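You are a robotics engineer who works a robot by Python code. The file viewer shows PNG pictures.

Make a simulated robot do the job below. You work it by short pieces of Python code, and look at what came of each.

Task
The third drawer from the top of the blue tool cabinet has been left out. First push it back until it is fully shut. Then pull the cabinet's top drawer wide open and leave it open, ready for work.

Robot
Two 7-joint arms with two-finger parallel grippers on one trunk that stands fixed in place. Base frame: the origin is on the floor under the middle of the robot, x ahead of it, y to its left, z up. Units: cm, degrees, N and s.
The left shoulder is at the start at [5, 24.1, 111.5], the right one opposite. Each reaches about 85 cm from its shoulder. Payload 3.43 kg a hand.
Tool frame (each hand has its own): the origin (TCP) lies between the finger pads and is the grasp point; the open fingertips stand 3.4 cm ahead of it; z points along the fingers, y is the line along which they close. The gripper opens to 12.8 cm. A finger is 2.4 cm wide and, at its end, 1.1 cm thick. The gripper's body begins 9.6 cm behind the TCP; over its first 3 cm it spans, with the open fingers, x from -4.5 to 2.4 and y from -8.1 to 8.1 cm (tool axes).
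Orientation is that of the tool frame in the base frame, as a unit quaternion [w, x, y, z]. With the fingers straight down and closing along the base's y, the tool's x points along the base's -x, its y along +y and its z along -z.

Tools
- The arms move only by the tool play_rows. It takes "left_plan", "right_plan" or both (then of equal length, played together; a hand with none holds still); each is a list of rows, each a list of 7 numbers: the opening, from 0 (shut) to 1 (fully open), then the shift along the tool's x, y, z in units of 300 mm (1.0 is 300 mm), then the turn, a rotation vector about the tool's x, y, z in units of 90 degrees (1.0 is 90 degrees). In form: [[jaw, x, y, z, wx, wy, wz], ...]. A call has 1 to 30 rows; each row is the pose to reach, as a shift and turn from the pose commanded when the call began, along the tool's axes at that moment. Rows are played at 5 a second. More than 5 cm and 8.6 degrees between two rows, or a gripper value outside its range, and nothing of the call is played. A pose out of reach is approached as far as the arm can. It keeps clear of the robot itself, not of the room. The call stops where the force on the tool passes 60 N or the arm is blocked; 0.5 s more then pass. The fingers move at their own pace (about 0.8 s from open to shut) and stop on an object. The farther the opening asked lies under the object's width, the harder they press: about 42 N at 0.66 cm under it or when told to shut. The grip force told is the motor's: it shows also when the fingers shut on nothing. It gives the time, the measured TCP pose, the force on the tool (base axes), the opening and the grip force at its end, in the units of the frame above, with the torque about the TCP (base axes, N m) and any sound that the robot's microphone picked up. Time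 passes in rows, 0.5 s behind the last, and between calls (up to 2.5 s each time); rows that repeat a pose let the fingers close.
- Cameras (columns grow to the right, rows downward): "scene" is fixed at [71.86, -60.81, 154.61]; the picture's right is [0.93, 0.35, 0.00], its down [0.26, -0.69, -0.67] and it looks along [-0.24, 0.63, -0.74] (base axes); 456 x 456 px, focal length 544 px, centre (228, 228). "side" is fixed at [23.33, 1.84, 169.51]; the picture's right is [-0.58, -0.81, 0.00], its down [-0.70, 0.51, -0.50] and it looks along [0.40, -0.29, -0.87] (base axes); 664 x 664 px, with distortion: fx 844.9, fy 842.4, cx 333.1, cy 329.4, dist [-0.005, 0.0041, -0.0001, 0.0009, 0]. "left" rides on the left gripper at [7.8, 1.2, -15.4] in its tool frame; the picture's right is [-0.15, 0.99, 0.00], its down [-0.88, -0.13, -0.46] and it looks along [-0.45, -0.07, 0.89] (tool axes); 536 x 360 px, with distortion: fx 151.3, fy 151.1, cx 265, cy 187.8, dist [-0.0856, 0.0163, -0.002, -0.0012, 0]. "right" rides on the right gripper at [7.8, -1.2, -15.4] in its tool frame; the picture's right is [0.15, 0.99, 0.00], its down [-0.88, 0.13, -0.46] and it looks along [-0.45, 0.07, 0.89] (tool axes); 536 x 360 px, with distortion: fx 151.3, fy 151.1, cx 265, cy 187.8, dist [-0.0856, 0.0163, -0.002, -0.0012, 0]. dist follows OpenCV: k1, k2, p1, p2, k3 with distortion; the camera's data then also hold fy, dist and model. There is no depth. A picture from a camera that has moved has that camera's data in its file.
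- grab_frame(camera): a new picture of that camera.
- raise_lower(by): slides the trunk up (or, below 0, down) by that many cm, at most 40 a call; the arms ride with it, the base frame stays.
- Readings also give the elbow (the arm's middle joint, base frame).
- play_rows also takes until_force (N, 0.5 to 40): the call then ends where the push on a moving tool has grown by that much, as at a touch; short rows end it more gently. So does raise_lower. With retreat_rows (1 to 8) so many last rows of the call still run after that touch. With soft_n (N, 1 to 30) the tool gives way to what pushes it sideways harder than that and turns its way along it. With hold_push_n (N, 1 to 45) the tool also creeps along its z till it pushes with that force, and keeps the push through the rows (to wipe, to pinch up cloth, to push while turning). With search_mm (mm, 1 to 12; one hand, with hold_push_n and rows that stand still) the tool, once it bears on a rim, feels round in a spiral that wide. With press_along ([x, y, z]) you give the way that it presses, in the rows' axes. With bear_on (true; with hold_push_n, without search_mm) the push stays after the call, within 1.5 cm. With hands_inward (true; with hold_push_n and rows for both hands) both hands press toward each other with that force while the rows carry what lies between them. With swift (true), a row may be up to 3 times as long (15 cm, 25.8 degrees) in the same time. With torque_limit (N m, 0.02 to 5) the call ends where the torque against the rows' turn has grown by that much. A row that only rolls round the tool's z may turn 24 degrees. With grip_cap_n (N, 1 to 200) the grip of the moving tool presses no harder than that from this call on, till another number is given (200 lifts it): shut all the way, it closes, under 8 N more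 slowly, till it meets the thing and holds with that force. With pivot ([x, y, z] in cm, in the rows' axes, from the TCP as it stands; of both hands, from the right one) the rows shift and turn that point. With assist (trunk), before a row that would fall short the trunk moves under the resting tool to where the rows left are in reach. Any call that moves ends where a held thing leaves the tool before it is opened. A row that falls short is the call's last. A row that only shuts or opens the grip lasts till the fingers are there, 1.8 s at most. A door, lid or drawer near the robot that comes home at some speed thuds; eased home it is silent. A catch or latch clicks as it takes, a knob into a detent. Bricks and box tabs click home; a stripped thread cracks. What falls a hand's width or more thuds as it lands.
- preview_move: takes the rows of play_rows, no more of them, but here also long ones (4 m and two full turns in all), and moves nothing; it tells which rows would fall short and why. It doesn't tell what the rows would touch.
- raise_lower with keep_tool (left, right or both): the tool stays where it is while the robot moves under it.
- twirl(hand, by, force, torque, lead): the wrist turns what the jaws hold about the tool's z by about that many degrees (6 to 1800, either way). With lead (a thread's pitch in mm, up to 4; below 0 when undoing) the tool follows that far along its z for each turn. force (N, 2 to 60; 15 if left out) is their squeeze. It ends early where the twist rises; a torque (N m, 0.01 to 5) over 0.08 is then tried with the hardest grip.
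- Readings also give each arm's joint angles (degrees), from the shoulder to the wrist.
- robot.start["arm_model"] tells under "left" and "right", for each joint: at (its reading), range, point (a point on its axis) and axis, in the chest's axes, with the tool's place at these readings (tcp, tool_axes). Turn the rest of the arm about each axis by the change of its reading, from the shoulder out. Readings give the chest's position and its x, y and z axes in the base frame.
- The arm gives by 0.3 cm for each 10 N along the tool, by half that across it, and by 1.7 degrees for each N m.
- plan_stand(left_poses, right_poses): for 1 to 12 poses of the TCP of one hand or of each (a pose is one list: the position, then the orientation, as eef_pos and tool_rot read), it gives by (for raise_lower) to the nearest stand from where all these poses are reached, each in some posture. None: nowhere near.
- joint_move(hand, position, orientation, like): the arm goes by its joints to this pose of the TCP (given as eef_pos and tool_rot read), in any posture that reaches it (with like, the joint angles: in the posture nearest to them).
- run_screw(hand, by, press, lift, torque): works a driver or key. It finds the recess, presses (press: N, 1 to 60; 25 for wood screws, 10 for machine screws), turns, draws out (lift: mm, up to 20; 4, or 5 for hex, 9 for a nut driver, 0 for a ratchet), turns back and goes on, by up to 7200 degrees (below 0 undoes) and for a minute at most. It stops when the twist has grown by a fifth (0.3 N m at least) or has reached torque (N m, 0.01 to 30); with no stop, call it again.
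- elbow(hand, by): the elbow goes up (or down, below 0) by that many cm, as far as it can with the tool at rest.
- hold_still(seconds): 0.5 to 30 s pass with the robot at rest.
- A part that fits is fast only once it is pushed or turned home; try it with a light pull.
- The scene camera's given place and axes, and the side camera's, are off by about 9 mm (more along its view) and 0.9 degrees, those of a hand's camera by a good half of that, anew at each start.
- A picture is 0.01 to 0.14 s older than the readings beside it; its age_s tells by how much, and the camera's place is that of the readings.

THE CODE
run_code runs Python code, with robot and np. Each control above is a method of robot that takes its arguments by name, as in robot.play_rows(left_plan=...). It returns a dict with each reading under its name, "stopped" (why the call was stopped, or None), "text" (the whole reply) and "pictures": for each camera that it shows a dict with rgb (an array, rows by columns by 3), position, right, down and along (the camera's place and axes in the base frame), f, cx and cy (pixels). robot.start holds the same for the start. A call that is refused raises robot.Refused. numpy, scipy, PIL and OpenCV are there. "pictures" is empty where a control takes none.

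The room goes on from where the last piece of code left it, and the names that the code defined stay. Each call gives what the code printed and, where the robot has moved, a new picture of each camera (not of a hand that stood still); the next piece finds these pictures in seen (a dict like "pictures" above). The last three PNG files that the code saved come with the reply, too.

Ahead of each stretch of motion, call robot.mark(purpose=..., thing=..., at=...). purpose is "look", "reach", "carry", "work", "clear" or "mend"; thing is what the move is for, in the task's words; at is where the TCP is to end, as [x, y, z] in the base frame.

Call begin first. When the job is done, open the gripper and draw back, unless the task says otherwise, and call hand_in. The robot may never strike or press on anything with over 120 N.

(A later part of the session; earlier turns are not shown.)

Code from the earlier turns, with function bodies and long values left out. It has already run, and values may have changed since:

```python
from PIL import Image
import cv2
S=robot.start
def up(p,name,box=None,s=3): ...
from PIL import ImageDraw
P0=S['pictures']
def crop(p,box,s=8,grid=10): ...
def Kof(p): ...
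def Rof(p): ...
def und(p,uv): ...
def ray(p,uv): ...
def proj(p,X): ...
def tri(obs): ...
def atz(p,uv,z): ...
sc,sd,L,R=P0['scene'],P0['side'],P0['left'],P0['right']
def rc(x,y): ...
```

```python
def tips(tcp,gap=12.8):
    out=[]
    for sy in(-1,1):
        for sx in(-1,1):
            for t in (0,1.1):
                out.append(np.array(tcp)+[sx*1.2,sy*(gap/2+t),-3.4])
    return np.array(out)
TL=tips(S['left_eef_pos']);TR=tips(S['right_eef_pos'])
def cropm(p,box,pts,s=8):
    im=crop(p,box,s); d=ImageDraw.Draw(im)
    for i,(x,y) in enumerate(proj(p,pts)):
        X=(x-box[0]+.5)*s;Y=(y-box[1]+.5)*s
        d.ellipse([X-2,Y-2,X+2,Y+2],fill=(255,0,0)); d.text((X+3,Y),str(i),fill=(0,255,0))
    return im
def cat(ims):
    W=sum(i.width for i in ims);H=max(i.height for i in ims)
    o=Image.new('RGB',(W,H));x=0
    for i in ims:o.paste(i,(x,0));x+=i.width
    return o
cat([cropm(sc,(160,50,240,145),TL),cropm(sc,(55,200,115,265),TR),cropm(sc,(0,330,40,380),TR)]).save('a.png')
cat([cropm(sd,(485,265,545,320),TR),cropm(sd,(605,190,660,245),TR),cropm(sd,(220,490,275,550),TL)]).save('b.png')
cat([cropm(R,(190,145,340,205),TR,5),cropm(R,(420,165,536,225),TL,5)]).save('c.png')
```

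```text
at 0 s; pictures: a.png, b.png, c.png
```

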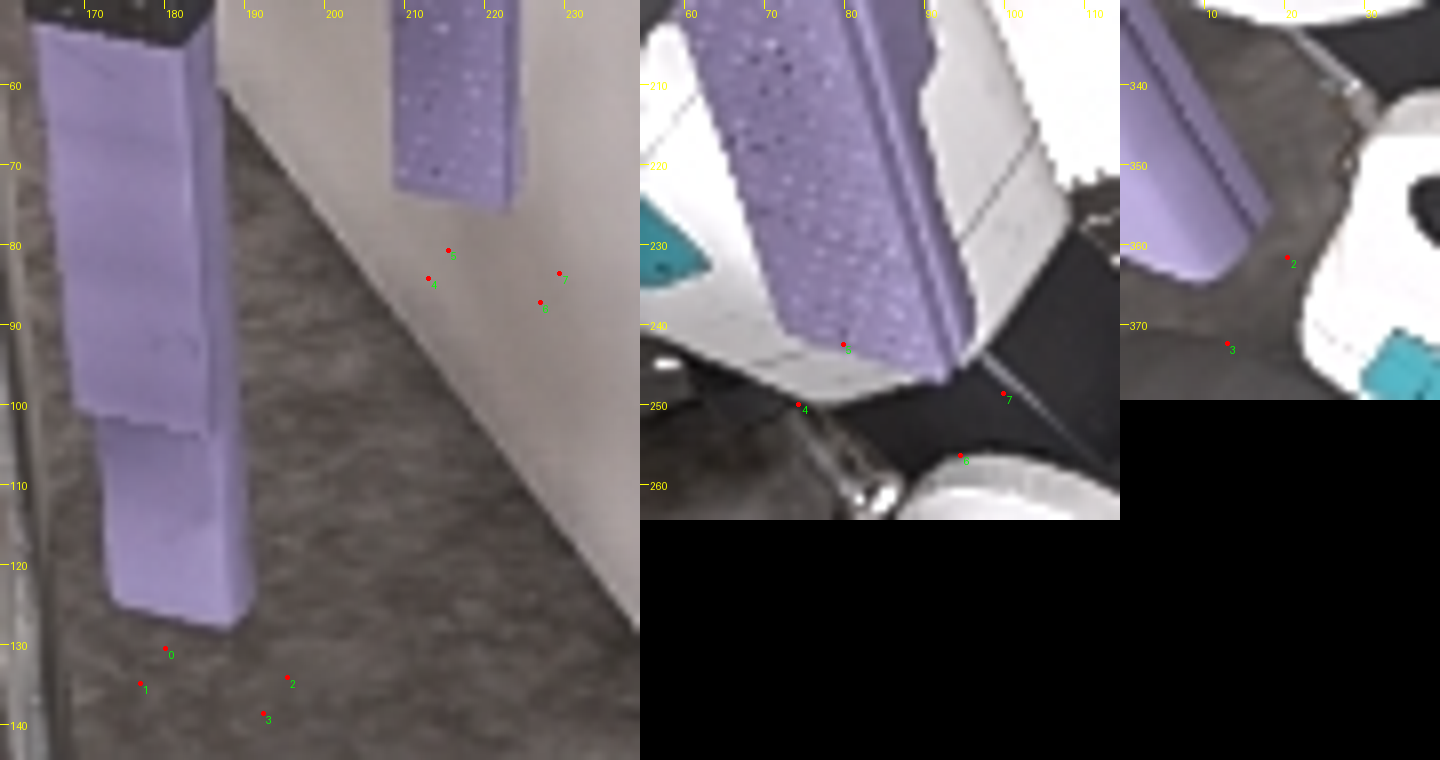

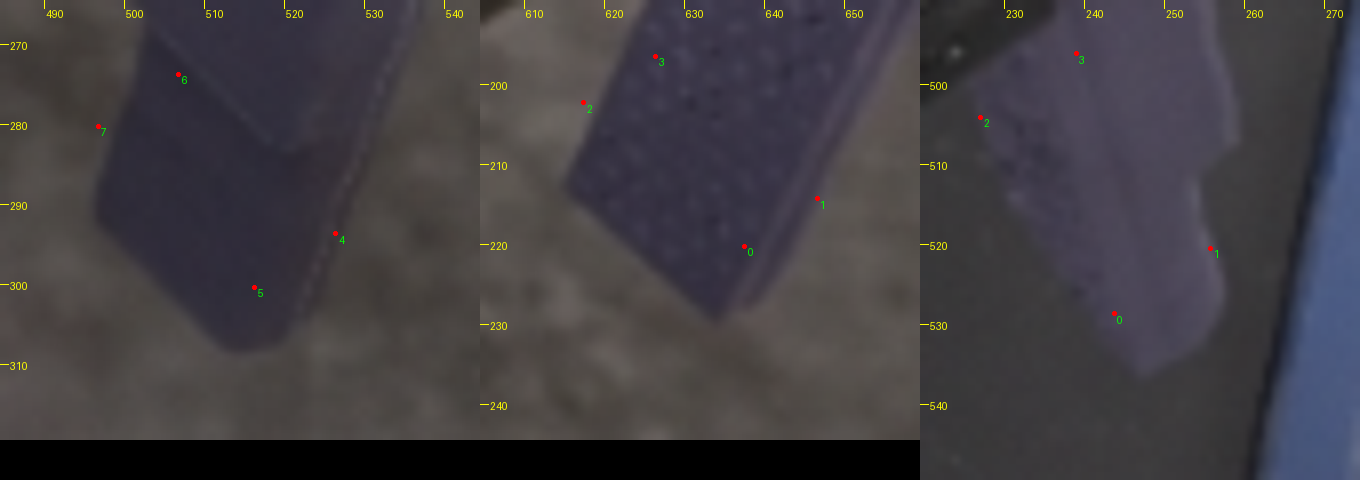

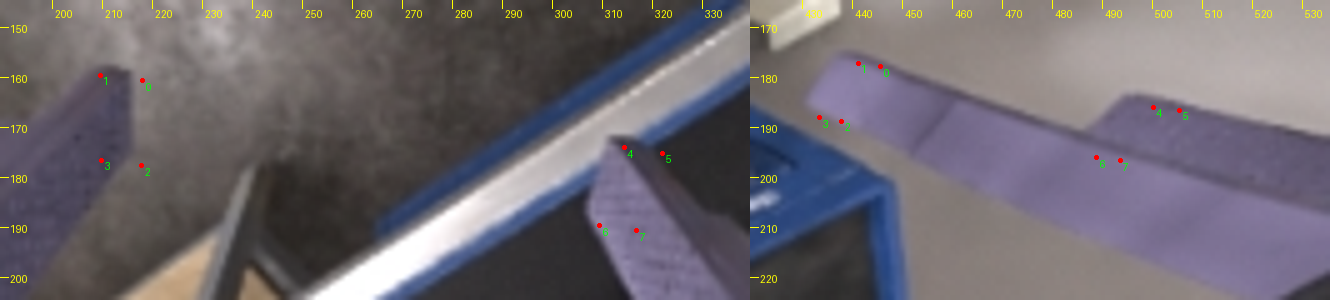

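```python
from scipy.optimize import least_squares
from scipy.spatial.transform import Rotation as Rot, Slerp
def corr(p,c):
    q=dict(p); R0=Rof(p); R1=R0@Rot.from_rotvec(np.radians(c[3:])).as_matrix()
    q['position']=np.array(p['position'])+R0@c[:3]; q['right'],q['down'],q['along']=R1.T
    return q
names=['scene','side','left','right']
mk=['x0','y0','th','W','D','z1','z2','z3','out','H','zt','e','f']
m0=[52,12.2,46,58,3.4,93,83.5,74,20.5,2,97.5,4,0]
def frame(m):
    t=np.radians(m['th']); n=np.array([np.cos(t),np.sin(t),0]); u=np.array([np.sin(t),-np.cos(t),0])
    return np.array([m['x0'],m['y0'],0]),u,n
def C(m,a,b,z):
    O,u,n=frame(m); return O+a*u+b*n+[0,0,z]
def obs(m):
    W,D,z1,z2,z3,o,H,zt,e,f=[m[k] for k in mk[3:]]
    c=lambda *a:C(m,*a)
    return [
     ('scene',c(0,-o,z3),(170.5,247.3)),('left',c(0,-o,z3),(245,119)),('right',c(0,-o,z3),(364,131)),('side',c(0,-o,z3),(284.5,663)),
     ('scene',c(0,D-o,z3),(186.5,241.3)),('left',c(0,D-o,z3),(255,126.2)),('right',c(0,D-o,z3),(367.5,138.8)),('side',c(0,D-o,z3),(254.3,658.5)),
     ('side',c(W,-o,z3),(361,233.3)),('right',c(W,-o,z3),(242.8,209.8)),('side',c(W,D-o,z3),(336.5,230.3)),('right',c(W,D-o,z3),(248,214.8)),
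     ('scene',c(0,0,z1),(268.5,141)),('left',c(0,0,z1),(311.5,183)),('right',c(0,0,z1),(418.5,193.4)),
     ('scene',c(0,D,z1),(285.3,136.3)),('left',c(0,D,z1),(322,191.5)),('right',c(0,D,z1),(420,200.5)),
     ('scene',c(0,0,z2),(266,180.3)),('left',c(0,0,z2),(302,168)),('right',c(0,0,z2),(396.5,181)),
     ('scene',c(0,D,z2),(281,175)),('left',c(0,D,z2),(310.5,175)),('right',c(0,D,z2),(398.8,188)),
     ('side',c(W,0,z1),(206.5,122.7)),('side',c(W,D,z1),(180.5,120)),('side',c(W,0,z2),(215.5,172.7)),
     ('side',c(W,0,z1-H),(209,135.5)),('scene',c(0,0,z1-H),(267.6,151.5)),('scene',c(0,0,z2-H),(265.4,189.3)),('right',c(0,0,z1-H),(412.5,190)),
     ('scene',c(-e,D-f,zt),(275.3,101.3)),('right',c(-e,D-f,zt),(448.5,201)),('side',c(W+e,D-f,zt),(183,67)),
     ('scene',TL[1],(173,124.7)),('scene',TL[3],(188.5,128.5)),('scene',TL[4],(208.5,73)),('scene',TL[6],(222.7,76)),
     ('scene',TR[4],(72.3,241)),('scene',TR[6],(92.5,247.5)),('scene',TR[2],(18.5,355.5)),('scene',TR[3],(11,365.7)),
     ('side',TR[7],(495.3,290.5)),('side',TR[5],(514,310)),('side',TR[2],(615,212.5)),('side',TR[0],(634,230)),('side',TL[0],(246.5,537)),
     ('right',TR[0],(215.7,158.3)),('right',TR[2],(215.7,175)),('right',TR[4],(311.5,171.7)),('right',TR[6],(306.5,187)),
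     ('right',TL[1],(438,174.5)),('right',TL[3],(430.5,185)),('right',TL[4],(496,183.3)),
     ('left',TL[4],(321,159.5)),('left',TL[6],(320.5,177.5)),('left',TL[0],(210,175)),
    ]
def res(x):
    m=dict(zip(mk,x[:len(mk)])); cs=x[len(mk):].reshape(4,6)
    cams={k:corr(P0[k],c) for k,c in zip(names,cs)}
    r=[ (proj(cams[k],X)[0]-uv)/0.6 for k,X,uv in obs(m)]
    pr=cs/np.array([[.5,.5,.8,.55,.55,.55]]*2+[[.3,.3,.4,.33,.33,.33]]*2)
    return np.concatenate([np.ravel(r),pr.ravel()])
sol=least_squares(res,np.r_[m0,np.zeros(24)],loss='soft_l1',f_scale=2)
M=dict(zip(mk,sol.x[:len(mk)])); CS=dict(zip(names,sol.x[len(mk):].reshape(4,6)))
sg=np.sqrt(np.diag(np.linalg.inv(sol.jac.T@sol.jac)))
for k,s in zip(mk,sg):print(k,round(M[k],2),round(s,2))
print({k:v.round(2) for k,v in CS.items()})
print((sol.fun[:-24].reshape(-1,2)*.6).round(1).tolist())
O,u,n=frame(M);print(O,u,n)
print('h3 mid',C(M,M['W']/2,-M['out'],M['z3']),'h1 mid',C(M,M['W']/2,0,M['z1']))
```

```text
x0 52.48 0.07
y0 11.74 0.11
th 45.0 0.11
W 58.3 0.17
D 3.36 0.05
z1 92.51 0.12
z2 83.13 0.15
z3 73.74 0.19
out 19.96 0.07
H 2.29 0.09
zt 96.99 0.25
e 4.49 0.26
f -0.1 0.16
{'scene': array([-0.26,  0.28,  0.67, -0.86,  0.39,  0.76]), 'side': array([-0.19, -0.27, -0.77,  0.45,  0.12,  0.21]), 'left': array([-0.32, -0.23,  2.79, -0.22,  0.25,  0.05]), 'right': array([ 0.28,  0.21, -0.15, -0.43,  0.17,  0.22])}
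[[0.1, -0.1], [0.2, 0.3], [0.3, 0.1], [0.2, 0.3], [0.4, 0.1], [-0.5, 0.2], [-0.1, -0.1], [-0.2, -0.4], [-0.2, 0.1], [0.3, 0.3], [0.8, 0.1], [-0.2, -0.0], [-0.3, 0.5], [0.2, -0.0], [0.1, 0.2], [-0.2, -0.0], [0.2, -0.5], [0.1, 0.2], [-0.3, 0.2], [0.2, 0.3], [0.2, 0.1], [0.4, 0.2], [0.5, 0.1], [-0.1, -0.4], [0.1, 0.0], [-0.2, -0.3], [0.1, -0.1], [-0.1, 0.1], [-0.0, 0.1], [-0.3, -0.1], [0.1, 0.2], [-0.2, 0.0], [-0.0, 0.1], [-0.1, 0.0], [0.3, -0.2], [0.3, -0.5], [0.3, -0.1], [0.3, -0.2], [-1.0, 0.6], [-0.5, 0.2], [0.3, -0.6], [0.3, 0.2], [0.0, -0.4], [0.8, -0.0], [-0.9, 0.0], [0.1, 0.2], [-0.2, 0.2], [-0.1, -0.0], [-0.1, 0.2], [-0.1, -0.4], [0.3, -0.1], [0.1, -0.1], [0.1, 0.4], [-0.4, -0.2], [-0.4, -0.4], [-0.3, 1.0], [0.2, -0.6]]
[52.48175567 11.73604425  0.        ] [ 0.70714834 -0.70706522  0.        ] [0.70706522 0.70714834 0.        ]
h3 mid [ 58.98554536 -22.98848821  73.7399907 ] h1 mid [73.09629887 -8.87607591 92.50741317]
at 0 s; pictures: none, as the robot has not moved
```

```python
Z=np.array([0,0,1.])
def cab(X): d=np.array(X)-O; return np.array([d@u,d@n,d[2]]).round(2)
cR=corr(R,CS['right']); cS=corr(sd,CS['side']); cC=corr(sc,CS['scene'])
print('back corner',cab(atz(cR,(456,271.3),M['zt'])))
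def q2R(q): return Rot.from_quat([q[1],q[2],q[3],q[0]])
def R2q(r): q=r.as_quat(); return [q[3],q[0],q[1],q[2]]
def ori(p,yaw=0):
    p=np.radians(p); z=n*np.cos(p)-Z*np.sin(p); y=n*np.sin(p)+Z*np.cos(p)
    return Rot.from_rotvec(Z*np.radians(yaw))*Rot.from_matrix(np.array([np.cross(y,z),y,z]).T)
def rows(p0,r0,poses):
    return [[float(j)]+list(r0.inv().apply(np.array(p)-p0)/30)+list((r0.inv()*r).as_rotvec()/(np.pi/2)) for j,p,r in poses]
cp=np.array(S['right_eef_pos']); cr=q2R(S['right_tool_rot'])
U=M['W']/2
def pushpose(nn,p):
    r=ori(p); return C(M,U,nn,M['z3']-M['H']/2)-r.apply([0,0.9,3.4]),r
zg=M['z1']-M['H']/2
for p in (15,20,25,30):
    seq=[(0,*pushpose(-24,p)),(0,*pushpose(-10,p)),(0,*pushpose(1.5,p)),(0,*pushpose(-5,p)),(0.45,C(M,U,-8,zg),ori(0)),(0.45,C(M,U,-.6,zg),ori(0))]+[(0,C(M,U,-.6-d,zg),ori(0)) for d in (10,20,30,35,40,45)]
    print(p,robot.preview_move(right_plan=rows(cp,cr,seq)))
```

```text
back corner [-4.6  48.42 96.99]
15 {'stopped': None, 'text': 'right hand would fall short: row 1, 2, 3, 4, 5, 6, 7, 8, 9, 10, 11, 12 (row 1: joint 1, 5 at its end (1 is at the shoulder); short by 12.8 cm and 25.0 degrees; another posture of the arm reaches the last pose; with assist the robot looks for a place from which the rows are in reach)', 'right hand would fall short': 'row 1, 2, 3, 4, 5, 6, 7, 8, 9, 10, 11, 12 (row 1: joint 1, 5 at its end (1 is at the shoulder); short by 12.8 cm and 25.0 degrees; another posture of the arm reaches the last pose; with assist the robot looks for a place from which the rows are in reach)', 'pictures': {}}
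20 {'stopped': None, 'text': 'right hand would fall short: row 1, 2, 3, 4, 5, 6, 7, 8, 9, 10, 11, 12 (row 1: joint 1, 5 at its end (1 is at the shoulder); short by 11.5 cm and 21.0 degrees; another posture of the arm reaches the last pose; with assist the robot looks for a place from which the rows are in reach)', 'right hand would fall short': 'row 1, 2, 3, 4, 5, 6, 7, 8, 9, 10, 11, 12 (row 1: joint 1, 5 at its end (1 is at the shoulder); short by 11.5 cm and 21.0 degrees; another posture of the arm reaches the last pose; with assist the robot looks for a place from which the rows are in reach)', 'pictures': {}}
25 {'stopped': None, 'text': 'right hand would fall short: row 1, 2, 3, 4, 5, 6, 7, 8, 9, 10, 11, 12 (row 1: joint 1, 5 at its end (1 is at the shoulder); short by 10.1 cm and 18.0 degrees; another posture of the arm reaches the last pose; with assist the robot looks for a place from which the rows are in reach)', 'right hand would fall short': 'row 1, 2, 3, 4, 5, 6, 7, 8, 9, 10, 11, 12 (row 1: joint 1, 5 at its end (1 is at the shoulder); short by 10.1 cm and 18.0 degrees; another posture of the arm reaches the last pose; with assist the robot looks for a place from which the rows are in reach)', 'pictures': {}}
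30 {'stopped': None, 'text': 'right hand would fall short: row 1, 2, 3, 4, 5, 6, 7, 8, 9, 10, 11, 12 (row 1: joint 1, 5 at its end (1 is at the shoulder); short by 8.7 cm and 15.0 degrees; another posture of the arm reaches the last pose; with assist the robot looks for a place from which the rows are in reach)', 'right hand would fall short': 'row 1, 2, 3, 4, 5, 6, 7, 8, 9, 10, 11, 12 (row 1: joint 1, 5 at its end (1 is at the shoulder); short by 8.7 cm and 15.0 degrees; another posture of the arm reaches the last pose; with assist the robot looks for a place from which the rows are in reach)', 'pictures': {}}
at 0 s; pictures: scene, side
```

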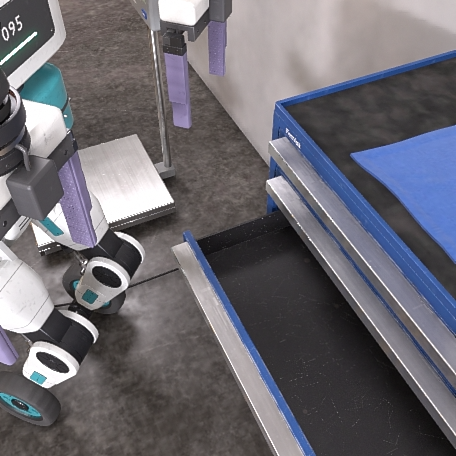

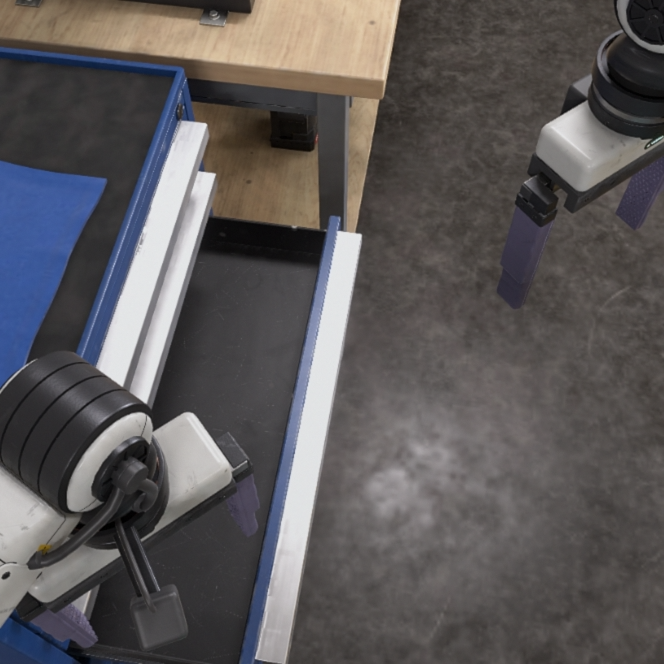

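```python
AM=S['arm_model']; chest=np.array(S['chest position'])
def fk(q,hand='right',chest=chest,full=False):
    a=AM[hand]; Rm=np.eye(3); t=np.zeros(3); pts=[];axs=[]
    for i in range(7):
        p=Rm@np.array(a['point'][i])+t; ax=Rm@np.array(a['axis'][i]); ax/=np.linalg.norm(ax)
        pts.append(p+chest);axs.append(ax)
        Ri=Rot.from_rotvec(ax*np.radians(q[i]-a['at'][i])).as_matrix()
        Rm=Ri@Rm; t=Ri@(t-p)+p
    tcp=Rm@np.array(a['tcp'])+t+chest; T=Rm@np.array(a['tool_axes']).T
    return (tcp,T,np.array(pts),np.array(axs)) if full else (tcp,T)
rng_=np.array(AM['right']['range'])
def ik(p,r,q0,hand='right',chest=chest,w=0.002,margin=1):
    def f(q):
        t,T=fk(q,hand,chest)
        return np.r_[t-p,30*(Rot.from_matrix(T)*r.inv()).as_rotvec(),w*(q-q0)]
    s=least_squares(f,np.clip(q0,rng_[:,0]+margin+.1,rng_[:,1]-margin-.1),bounds=(rng_[:,0]+margin,rng_[:,1]-margin),max_nfev=60)
    return s.x,np.linalg.norm(s.fun[:6])
q0=np.array(S['right_joint angles'])
rs=np.random.RandomState(0)
p,r=pushpose(-25,30)
for i in range(25):
    q,e=ik(p,r,rs.uniform(rng_[:,0],rng_[:,1]) if i else q0)
    if e<.2: print(q.round(0),fk(q,full=True)[2][3].round(0),round(np.abs(q-q0).max()))
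```

```text
[   9.   52.  -23.   88.  -74.   35. -155.] [ 10. -48.  92.] 204
[ 59.  67. -99.  88.   8.  18. 148.] [ 17. -52. 104.] 135
[ 64. -17. 107.  88. 163. 105. 141.] [ 32. -17.  98.] 205
[ 11.   6.  29.  88.  57. -83.  17.] [ 13. -28.  82.] 130
[  26.   64.  -54.   88.  -45.   22. -171.] [ 13. -51.  98.] 186
[  17.   60.  -40.   88.  -59.   27. -162.] [ 11. -50.  96.] 189
[ 79.  -9. 128.  88. -37. -97. -54.] [ 35. -21. 105.] 167
[  10.   54.  -26.   88.  -72.   34. -156.] [ 10. -49.  93.] 202
[  36.  -16.   69.   88.   19. -104.  -10.] [ 24. -17.  88.] 152
[   4.   26.    9.   88. -103.   63. -154.] [  9. -38.  84.] 233
[ 55.  67. -94.  88.   1.  17. 154.] [ 16. -52. 103.] 139
[   7.   51.  -21.   88.  -77.   37. -155.] [ 10. -48.  92.] 206
[  13.    3.   33.   88. -126.   86. -165.] [ 14. -27.  82.] 256
[ 10.  54. -26.  88. 108. -34.  24.] [ 10. -49.  93.] 83
[ 90.   2. 146.  88. 126.  85. 114.] [ 36. -27. 110.] 185
[ 10.  54. -27.  88. 109. -33.  23.] [ 10. -49.  93.] 82
[ 12.   5.  31.  88.  56. -84.  16.] [ 13. -28.  82.] 131
[  6.  47. -15.  88.  98. -41.  27.] [  9. -46.  90.] 89
[  26.   64.  -54.   88.  -45.   22. -171.] [ 13. -51.  98.] 186
at 0 s; pictures: none, as the robot has not moved
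```

```python
def interp(p0,r0,p1,r1,N):
    sl=Slerp([0,1],Rot.concatenate([r0,r1]))
    return [(p0+(p1-p0)*t,sl(t)) for t in np.linspace(0,1,N+1)[1:]]
def sim(q,seq,show=True):
    t,T=fk(q); p0,r0=t,Rot.from_matrix(T)
    for nm,p1,r1 in seq:
        for p,r in interp(p0,r0,p1,r1,6):
            q,e=ik(p,r,q,w=0.01)
        if show: print('  ',nm,q.round(0),'elb',fk(q,full=True)[2][3].round(0),'err',round(e,2))
        p0,r0=p1,r1
    return q
for pit,like in ((30,[10,54,-26,88,108,-34,24]),(30,[4,35,0,88,85,-55,27]),(20,[4,45,-10,88,85,-55,27])):
    p,r=pushpose(-32,pit); p=p+Z*5
    q1,e=ik(p,r,np.array(like,float)); print(pit,q1.round(0),e)
    for t in np.linspace(0,1,7):
        tcp,T,pts,_=fk(q0+(q1-q0)*t,full=True); print('   jm',tcp.round(0),cab(tcp),pts[3].round(0))
    seq=[('pre',*pushpose(-22,pit)),('mid',*pushpose(-10,pit)),('shut',*pushpose(1,pit)),('back',*pushpose(-6,pit)),('pre1',C(M,U,-8,zg),ori(0)),('grip',C(M,U,-.6,zg),ori(0))]+[(str(d),C(M,U,-.6-d,zg),ori(0)) for d in (10,20,30,40,45)]
    sim(q1,seq)
```

```text
30 [ -9.  65.  -8.  98. 118. -36.  21.] 0.0007692023010153678
   jm [ 45. -39. 115.] [ 30.62 -40.82 114.78] [ 17. -45. 132.]
   jm [ 46. -44. 109.] [ 34.9  -43.97 109.11] [ 14. -49. 128.]
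   jm [ 46. -47. 102.] [ 37.4  -46.04 102.38] [ 11. -52. 123.]
   jm [ 47. -48.  95.] [ 37.99 -46.43  95.14] [  9. -54. 117.]
   jm [ 47. -46.  88.] [ 36.67 -44.76  88.16] [  7. -55. 111.]
   jm [ 47. -41.  82.] [ 33.63 -40.98  82.34] [  5. -54. 104.]
   jm [ 48. -34.  79.] [ 29.15 -35.39  78.51] [  5. -52.  98.]
   pre [ 14.  49. -27.  86. 101. -35.  29.] elb [ 12. -47.  92.] err 0.0
   mid [ 32.  34. -38.  71.  88. -35.  37.] elb [ 20. -40.  90.] err 0.0
   shut [ 47.  15. -40.  43.  88. -35.  28.] elb [ 28. -31.  92.] err 0.01
   back [ 37.  28. -39.  63.  87. -35.  36.] elb [ 23. -37.  90.] err 0.0
   pre1 [ 31.  24. -20.  76. 107. -34.  17.] elb [ 21. -36.  88.] err 0.0
   grip [ 41.  14. -22.  60. 106. -34.  11.] elb [ 26. -31.  90.] err 0.0
   10 [ 27.  27. -18.  81. 108. -35.  18.] elb [ 19. -38.  88.] err 0.0
   20 [ 12.  37.  -6.  93. 115. -39.  16.] elb [ 12. -43.  88.] err 0.0
   30 [ -5.  41.  11.  99. 124. -48.  12.] elb [  5. -45.  88.] err 0.0
   40 [-20.  41.  28.  99. 132. -60.   7.] elb [ -1. -45.  90.] err 0.0
   45 [-25.  41.  36.  96. 135. -67.   5.] elb [ -3. -45.  90.] err 0.0
30 [ -8.  41.  13.  98.  91. -60.  29.] 0.000307571471118212
   jm [ 45. -39. 115.] [ 30.62 -40.82 114.78] [ 17. -45. 132.]
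   jm [ 45. -46. 109.] [ 35.28 -46.05 109.35] [ 13. -50. 126.]
   jm [ 44. -50. 102.] [ 37.74 -49.49 102.2 ] [ 10. -54. 119.]
   jm [ 44. -51.  94.] [ 38.03 -50.29  94.31] [  7. -55. 111.]
   jm [ 44. -48.  87.] [ 36.42 -48.03  86.89] [  5. -54. 103.]
   jm [ 46. -42.  81.] [ 33.29 -42.84  81.25] [  4. -50.  95.]
   jm [ 48. -34.  79.] [ 29.15 -35.39  78.51] [  4. -45.  88.]
   pre [  8.  31.  -2.  86.  81. -54.  29.] elb [ 11. -40.  86.] err 0.0
   mid [ 25.  20. -13.  71.  70. -50.  33.] elb [ 19. -34.  86.] err 0.0
   shut [ 43.   7. -17.  43.  68. -44.  26.] elb [ 27. -27.  90.] err 0.01
   back [ 31.  16. -15.  63.  68. -49.  32.] elb [ 22. -32.  87.] err 0.0
   pre1 [ 28.  12.  -2.  76.  88. -48.  20.] elb [ 21. -30.  86.] err 0.0
   grip [ 39.   5.  -5.  60.  88. -44.  13.] elb [ 26. -27.  89.] err 0.0
   10 [ 25.  14.  -0.  81.  89. -49.  21.] elb [ 20. -32.  85.] err 0.0
   20 [ 12.  21.   9.  93.  96. -55.  22.] elb [ 13. -36.  84.] err 0.0
   30 [  0.  26.  22.  99. 105. -63.  20.] elb [  7. -38.  84.] err 0.0
   40 [-10.  28.  36.  99. 115. -73.  16.] elb [  2. -40.  85.] err 0.0
   45 [-14.  30.  43.  96. 119. -79.  14.] elb [  0. -41.  86.] err 0.0
20 [ -9.  37.  14.  92. 104. -57.  14.] 0.0005055059460538581
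   jm [ 45. -39. 115.] [ 30.62 -40.82 114.78] [ 17. -45. 132.]
   jm [ 45. -45. 109.] [ 35.16 -45.64 109.44] [ 13. -50. 126.]
   jm [ 45. -49. 102.] [ 37.6  -48.83 102.41] [  9. -54. 119.]
   jm [ 44. -50.  95.] [ 37.95 -49.59  94.58] [  7. -55. 110.]
   jm [ 45. -48.  87.] [ 36.39 -47.5   87.11] [  4. -54. 102.]
   jm [ 46. -42.  81.] [ 33.29 -42.62  81.19] [  3. -50.  94.]
   jm [ 48. -34.  78.] [ 29.15 -35.5   77.91] [  3. -43.  87.]
   pre [  6.  29.   0.  79.  96. -52.  12.] elb [ 10. -39.  85.] err 0.0
   mid [ 22.  19. -10.  65.  87. -46.  14.] elb [ 18. -34.  85.] err 0.0
   shut [ 41.   6. -12.  37.  87. -42.   3.] elb [ 27. -27.  90.] err 0.01
   back [ 28.  15. -12.  57.  86. -44.  12.] elb [ 21. -32.  86.] err 0.0
   pre1 [ 29.  15.  -6.  76.  92. -45.  20.] elb [ 21. -32.  86.] err 0.0
   grip [ 39.   7.  -8.  60.  91. -42.  13.] elb [ 26. -28.  89.] err 0.0
   10 [ 25.  17.  -4.  81.  93. -46.  21.] elb [ 19. -33.  85.] err 0.0
   20 [ 12.  25.   6.  93. 100. -51.  22.] elb [ 13. -37.  84.] err 0.0
   30 [ -1.  29.  19.  99. 109. -59.  19.] elb [  6. -40.  85.] err 0.0
   40 [-12.  31.  34.  99. 118. -70.  15.] elb [  1. -41.  86.] err 0.0
   45 [-16.  32.  41.  96. 122. -76.  13.] elb [ -1. -42.  87.] err 0.0
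at 0 s; pictures: none, as the robot has not moved
```

```python
PIT=30
def show(r):
    for k in ('stopped','time_s','right_eef_pos','right_tool_rot','right_ft_force','right_torque','right_finger_gap','right_gripper_force','right_joint angles','right_elbow','chest position','left_eef_pos'):
        print(k,r.get(k))
    print('cab',cab(r['right_eef_pos']))
    print([l for l in r['text'].split('\n') if not l.startswith(('left_','right_','chest','time_s'))])
p,r=pushpose(-30,PIT); p=p+Z*2
robot.mark(purpose='reach',thing='third drawer of the blue tool cabinet',at=list(pushpose(-22,PIT)[0]))
last=robot.joint_move(hand='right',position=list(p),orientation=R2q(r),like=[-3,56,-10,95,110,-39,24])
show(last)
cp=np.array(last['right_eef_pos']); cr=q2R(last['right_tool_rot'])
seq=[(0,*pushpose(-22,PIT)),(0,*pushpose(-10,PIT)),(0,*pushpose(1.5,PIT)),(0,*pushpose(-5,PIT)),(0.45,C(M,U,-8,zg),ori(0)),(0.45,C(M,U,-.6,zg),ori(0))]+[(0,C(M,U,-.6-d,zg),ori(0)) for d in (10,20,30,35,40,45)]
print(robot.preview_move(right_plan=rows(cp,cr,seq))['text'])
```

```text
stopped None
time_s 3.3
right_eef_pos [49.5, -32.46, 75.41]
right_tool_rot [0.19, 0.333, 0.8, 0.461]
right_ft_force [-0.3, 0.6, -0.9]
right_torque [-0.02, -0.02, 0.0]
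right_finger_gap 12.8
right_gripper_force 0.2
right_joint angles [-4.1, 55.3, -9.0, 93.6, 107.5, -40.1, 23.8]
right_elbow [5.76, -49.31, 93.57]
chest position [-0.03, -0.07, 111.32]
left_eef_pos [43.97, 2.73, 109.1]
cab [ 29.14 -33.36  75.41]
['trunk travel left (down, up): [-28.6, 11.5]']
every row is in reach
at 3 s; pictures: scene, right, side
```

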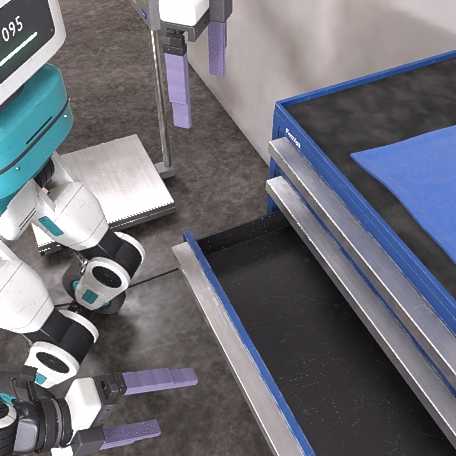

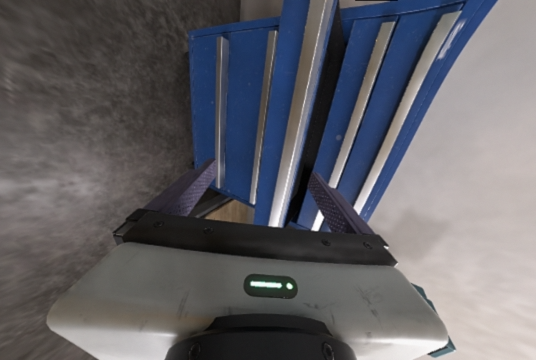

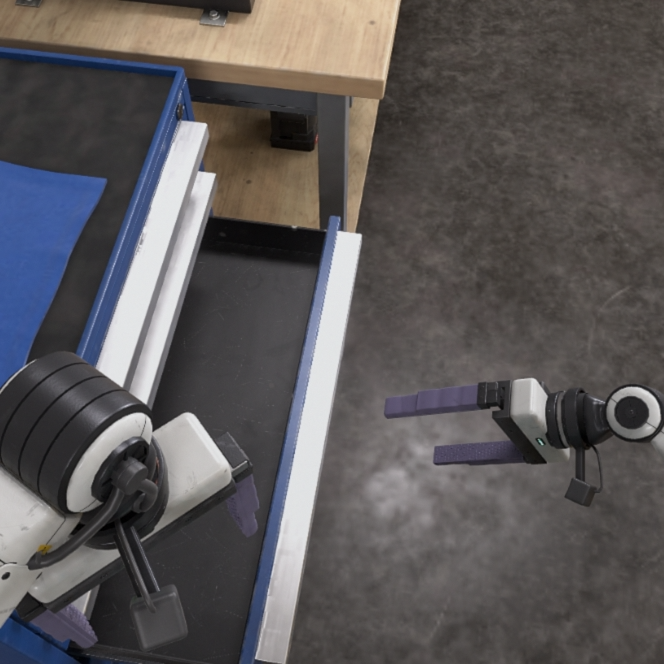

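```python
def overlay(p,box,s,lines,pts=()):
    im=crop(p,box,s,20); d=ImageDraw.Draw(im)
    for a,b in lines:
        X=np.linspace(a,b,25)
        X=X[(X-p['position'])@p['along']>0.45*np.linalg.norm(X-p['position'],axis=1)]
        if len(X)==0: continue
        for x,y in proj(p,X):
            x=(x-box[0]+.5)*s;y=(y-box[1]+.5)*s; d.ellipse([x-1.5,y-1.5,x+1.5,y+1.5],fill=(255,0,0))
    if len(pts):
        for x,y in proj(p,np.array(pts)):
            x=(x-box[0]+.5)*s;y=(y-box[1]+.5)*s; d.ellipse([x-1.5,y-1.5,x+1.5,y+1.5],fill=(0,255,0))
    return im
def hl(z,o): return [(C(M,0,-o+b,z-h),C(M,M['W'],-o+b,z-h)) for b,h in((0,0),(0,M['H']),(M['D'],0))]
def tipsnow(r):
    g=r['right_finger_gap']; R_=q2R(r['right_tool_rot'])
    return [np.array(r['right_eef_pos'])+R_.apply([sx*1.2,sy*(g/2+t),3.4]) for sx in(-1,1) for sy in(-1,1) for t in(0,1.1)]
ln=hl(M['z1'],0)+hl(M['z2'],0)+hl(M['z3'],M['out'])
P1=dict(seen)
overlay(corr(seen['right'],CS['right']),(180,0,510,250),4,ln,tipsnow(last)).save('a.png')
cat([overlay(corr(seen['scene'],CS['scene']),(130,340,300,456),4,ln,tipsnow(last)),overlay(corr(seen['side'],CS['side']),(280,370,470,490),4,ln,tipsnow(last))]).save('b.png')
```

```text
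at 3 s; pictures: a.png, b.png
```

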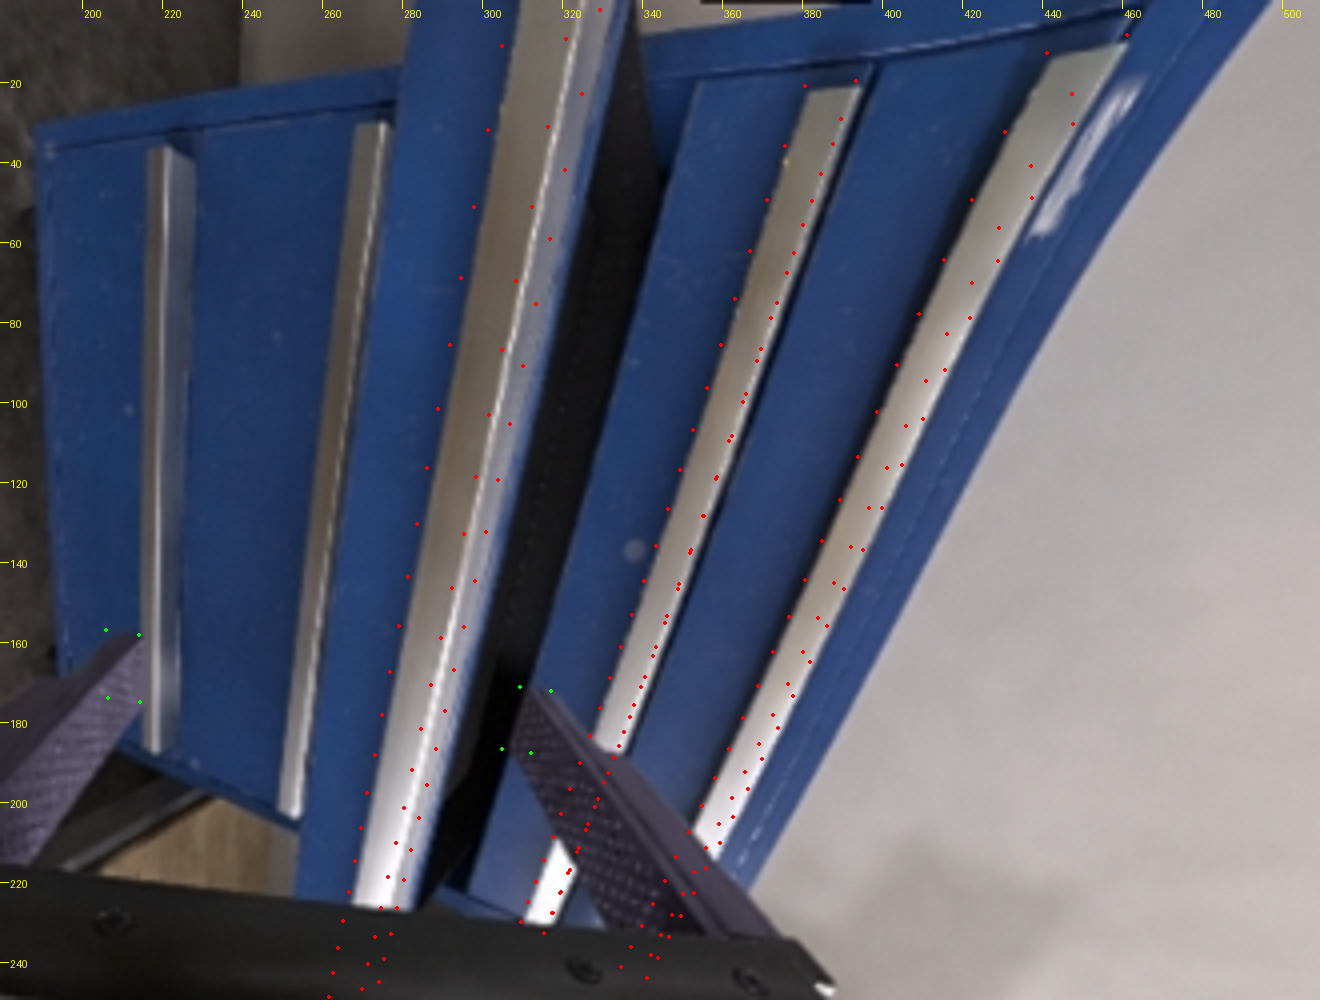

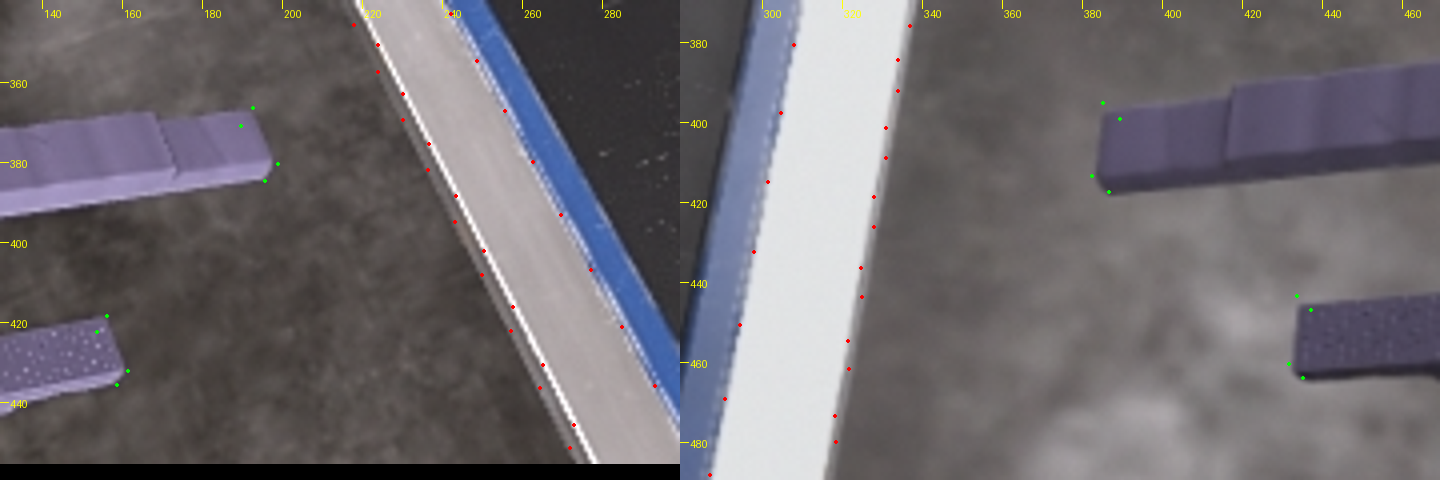

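```python
cmd=[p.copy(),r]
def play(poses,**kw):
    global last
    last=robot.play_rows(right_plan=rows(cmd[0],cmd[1],poses),**kw)
    if last['stopped'] is None: cmd[0],cmd[1]=np.array(poses[-1][1]),poses[-1][2]
    else: cmd[0],cmd[1]=np.array(last['right_eef_pos']),q2R(last['right_tool_rot'])
    show(last); return last
ns=[-29.2,-27.9,-26.4,-24.9,-23.5,-22.3,-21.3,-20.6,-20,-19.4,-18.7,-17.8,-16.7,-15.5,-14.3,-13.1,-11.9,-10.7,-9.5,-8.3,-7.1,-6,-5,-4.2,-3.5,-3]
dz=[1.8,1.45,1.05,.65,.35,.18]+[.1]*30
robot.mark(purpose='work',thing='third drawer of the blue tool cabinet',at=list(pushpose(0,PIT)[0]))
play([(0,pushpose(a,PIT)[0]+Z*d,ori(PIT)) for a,d in zip(ns,dz)])
if last['stopped'] is None and np.linalg.norm(last['right_ft_force'])<25:
    play([(0,pushpose(a,PIT)[0]+Z*.1,ori(PIT)) for a in np.r_[np.arange(-2.55,-0.7,.45),np.arange(-.45,1.3,.25)]],until_force=22)
```

```text
stopped None
time_s 8.9
right_eef_pos [68.71, -13.45, 73.61]
right_tool_rot [0.19, 0.332, 0.8, 0.463]
right_ft_force [-1.1, -3.6, -0.4]
right_torque [0.02, -0.02, -0.03]
right_finger_gap 0.0
right_gripper_force 32.3
right_joint angles [39.5, 20.4, -33.7, 56.1, 81.6, -38.6, 34.1]
right_elbow [25.06, -33.92, 89.51]
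chest position [-0.05, -0.08, 111.33]
left_eef_pos [43.95, 2.71, 109.13]
cab [29.28 -6.34 73.61]
["right joints allow a turn about the tool's z of: [140.0, -200.0]", 'trunk travel left (down, up): [-28.6, 11.5]']
stopped stopped in row 12 (right hand): the force on the tool changed by as much as was asked; the commanded pose now lies on the row's line, as far along as the tool got
time_s 11.9
right_eef_pos [70.64, -11.34, 73.36]
right_tool_rot [0.186, 0.331, 0.802, 0.46]
right_ft_force [-3.0, -2.0, -1.3]
right_torque [-0.02, 0.05, -0.05]
right_finger_gap 0.0
right_gripper_force 32.6
right_joint angles [44.3, 15.0, -33.7, 46.5, 82.0, -38.7, 30.1]
right_elbow [27.2, -31.22, 90.85]
chest position [-0.04, -0.09, 111.33]
left_eef_pos [43.96, 2.71, 109.13]
cab [29.16 -3.48 73.36]
["right joints allow a turn about the tool's z of: [140.0, -200.0]", 'trunk travel left (down, up): [-28.5, 11.6]', 'heard: click', "stopped in row 12 (right hand): the force on the tool changed by as much as was asked; the commanded pose now lies on the row's line, as far along as the tool got"]
at 12 s; pictures: scene, right, side
```

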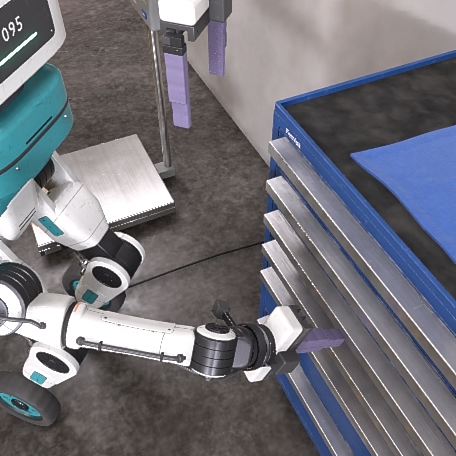

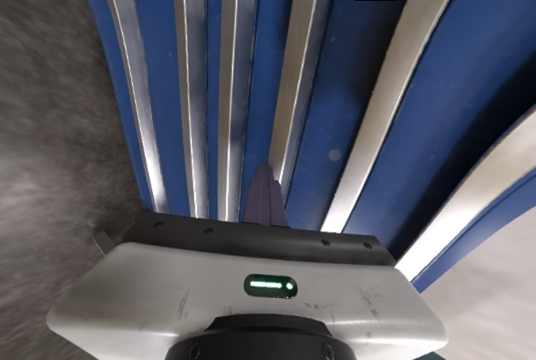

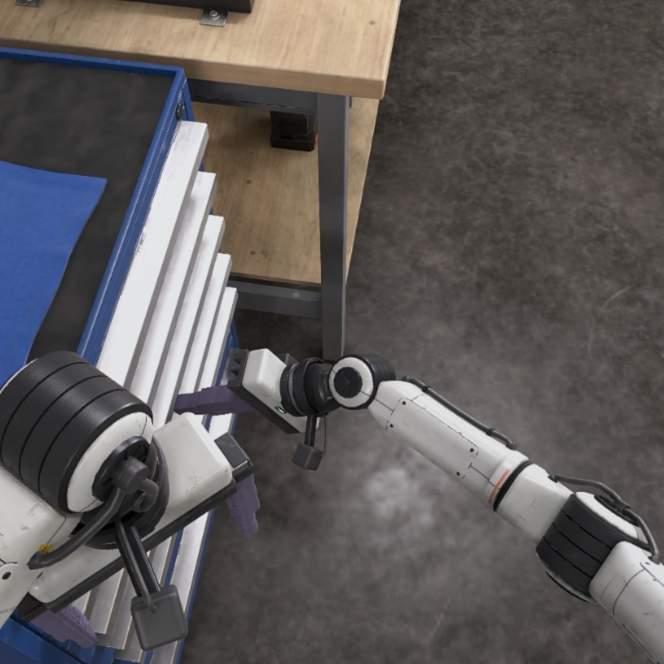

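```python
ln=hl(M['z1'],0)+hl(M['z2'],0)+hl(M['z3'],0)
cat([overlay(corr(seen['scene'],CS['scene']),(240,120,330,290),6,ln),overlay(corr(seen['side'],CS['side']),(160,110,260,300),6,ln)]).save('a.png')
from scipy.interpolate import CubicSpline
def bez(P,t):
    P=[np.array(x,float) for x in P]
    while len(P)>1: P=[a+(b-a)*t for a,b in zip(P,P[1:])]
    return P[0]
zg=91.45
c0=cab(cmd[0]); N=20
ts=np.linspace(0,1,N+1)[1:]; ts=0.5*ts+0.5*(3*ts**2-2*ts**3)
sl=Slerp([0,1],Rot.concatenate([cmd[1],ori(0)]))
poses=[]
for t in ts:
    c=bez([c0,[U,-12,74.5],[U,-13,zg],[U,-9,zg],[U,-5.5,zg]],t)
    poses.append((min(0.42,t*0.7),C(M,*c),sl(min(1,t/0.85))))
for j,p_,r_ in poses: print(round(j,2),cab(p_),cab(p_+r_.apply([0,j*6.4+1.1,3.4])))
print(robot.preview_move(right_plan=rows(*cmd,poses))['text'])
```

```text
0.02 [29.16 -4.42 73.57] [29.13 -0.85 72.96]
0.04 [29.16 -5.48 74.01] [29.14 -1.83 73.62]
0.07 [29.16 -6.58 74.75] [29.14 -2.84 74.62]
0.11 [29.16 -7.65 75.81] [29.14 -3.82 75.99]
0.14 [29.16 -8.63 77.19] [29.14 -4.71 77.7 ]
0.18 [29.15 -9.46 78.82] [29.14 -5.47 79.69]
0.22 [ 29.15 -10.09  80.63] [29.14 -6.05 81.89]
0.26 [ 29.15 -10.51  82.51] [29.14 -6.45 84.18]
0.31 [ 29.15 -10.71  84.36] [29.14 -6.64 86.45]
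0.35 [ 29.15 -10.69  86.08] [29.15 -6.64 88.6 ]
0.39 [ 29.15 -10.47  87.59] [29.15 -6.47 90.54]
0.42 [ 29.15 -10.08  88.84] [29.15 -6.18 92.11]
0.42 [29.15 -9.56 89.81] [29.15 -5.78 93.22]
0.42 [29.15 -8.95 90.51] [29.15 -5.3  94.06]
0.42 [29.15 -8.29 90.97] [29.15 -4.76 94.64]
0.42 [29.15 -7.62 91.24] [29.15 -4.22 95.02]
0.42 [29.15 -6.98 91.38] [29.15 -3.58 95.16]
0.42 [29.15 -6.4  91.43] [29.15 -3.   95.22]
0.42 [29.15 -5.9  91.45] [29.15 -2.5  95.24]
0.42 [29.15 -5.5  91.45] [29.15 -2.1  95.24]
every row is in reach
at 12 s; pictures: scene, side, a.png
```

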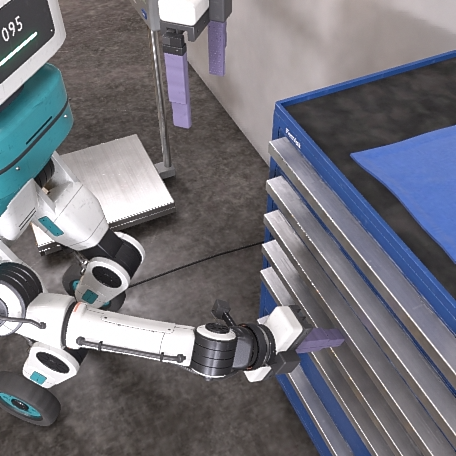

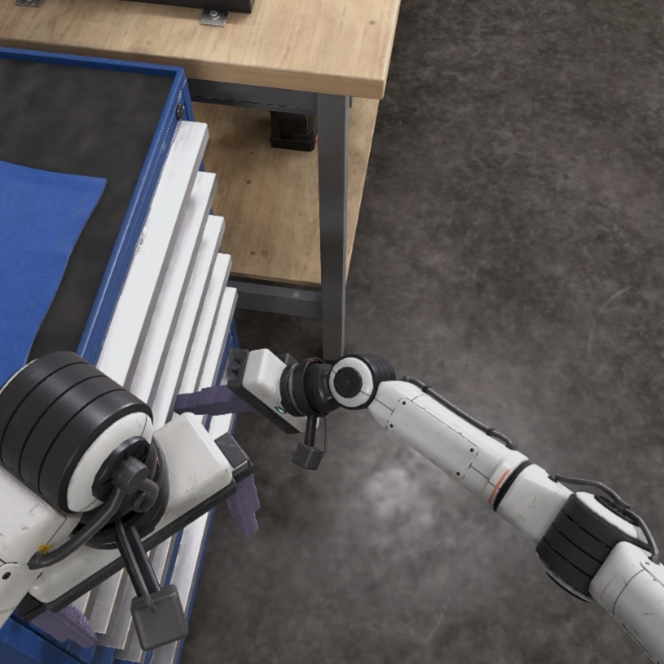

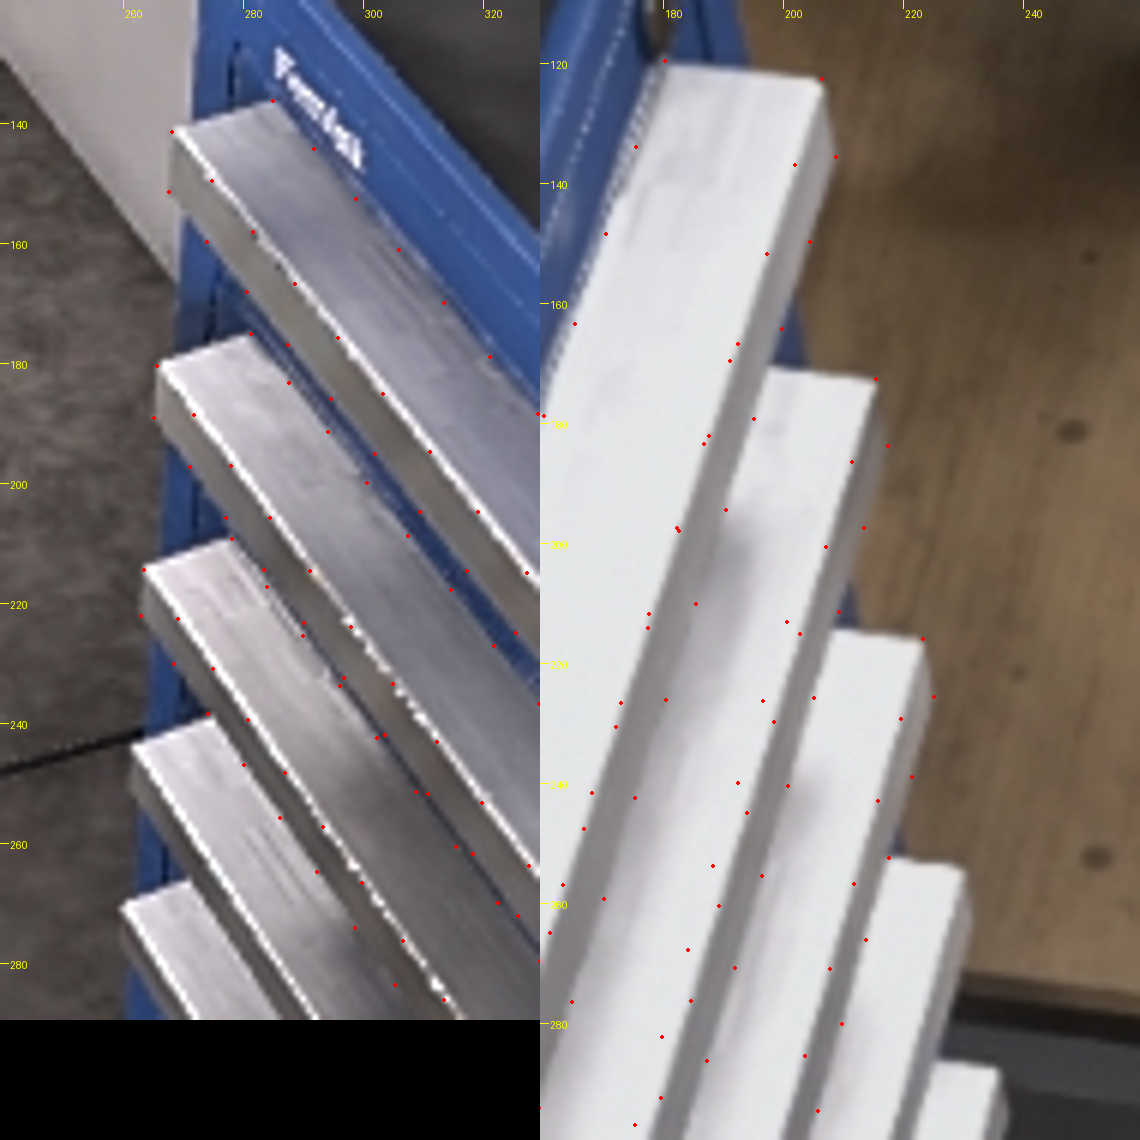

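```python
N=19
ts=np.linspace(0,1,N+1)[1:]; ts=0.6*ts+0.4*(3*ts**2-2*ts**3)
poses=[]
for t in ts:
    c=bez([c0,[U,-12,74.5],[U,-12,zg],[U,-11.5,zg],[U,-5,zg]],t)
    poses.append((min(0.44,t*0.7),C(M,*c),sl(min(1,t/0.85))))
poses+=[(0.44,C(M,U,a,zg),ori(0)) for a in (-4.1,-3.2,-2.4,-1.7,-1.15,-0.8)]
robot.mark(purpose='reach',thing="top drawer's pull of the blue tool cabinet",at=list(poses[-1][1]))
play(poses)
```

```text
stopped None
time_s 17.2
right_eef_pos [72.49, -9.54, 91.79]
right_tool_rot [0.275, 0.268, 0.65, 0.656]
right_ft_force [0.2, -0.6, 0.3]
right_torque [0.02, 0.0, 0.04]
right_finger_gap 5.63
right_gripper_force 0.1
right_joint angles [39.7, 11.7, -16.5, 61.4, 99.8, -37.0, 12.3]
right_elbow [25.74, -30.12, 89.04]
chest position [-0.03, -0.06, 111.33]
left_eef_pos [43.96, 2.72, 109.12]
cab [29.19 -0.9  91.79]
["right joints allow a turn about the tool's z of: [190.0, -180.0]", 'trunk travel left (down, up): [-28.5, 11.6]']
at 17 s; pictures: scene, right, side
```

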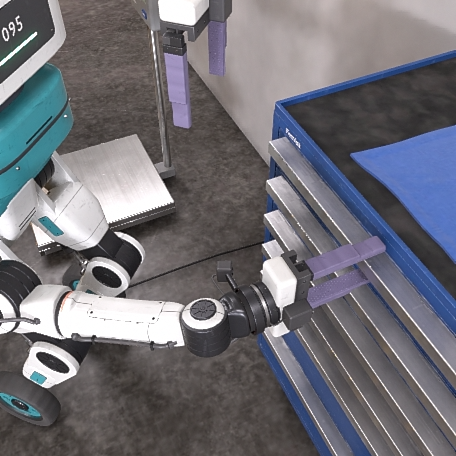

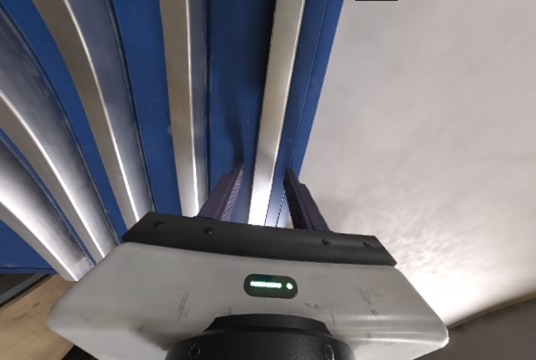

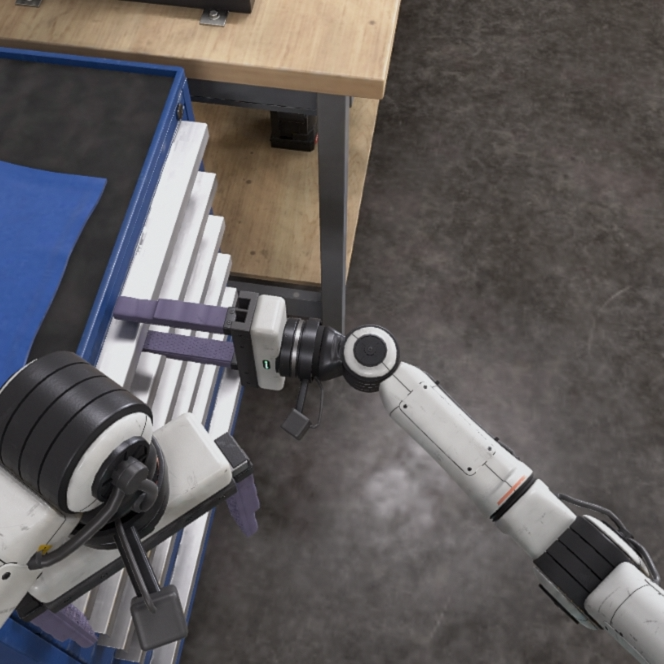

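```python
# true commanded pose: last call began on the pushing row's line
pm,rm=np.array([70.64,-11.34,73.36]),q2R([0.186,0.331,0.802,0.46])
pt=C(M,U,-3.48,(pushpose(0,PIT)[0]+Z*.1)[2]); rt=ori(PIT)
cmd=[pt+rt.apply(rm.inv().apply(cmd[0]-pm)), rt*rm.inv()*cmd[1]]
print(cab(cmd[0]),np.round(R2q(cmd[1]),3))
overlay(corr(seen['right'],CS['right']),(190,100,340,235),8,hl(M['z1'],0)+hl(M['z2'],0),tipsnow(last)).save('a.png')
```

```text
[29.05 -0.95 91.73] [0.276 0.269 0.651 0.654]
at 17 s; pictures: a.png
```

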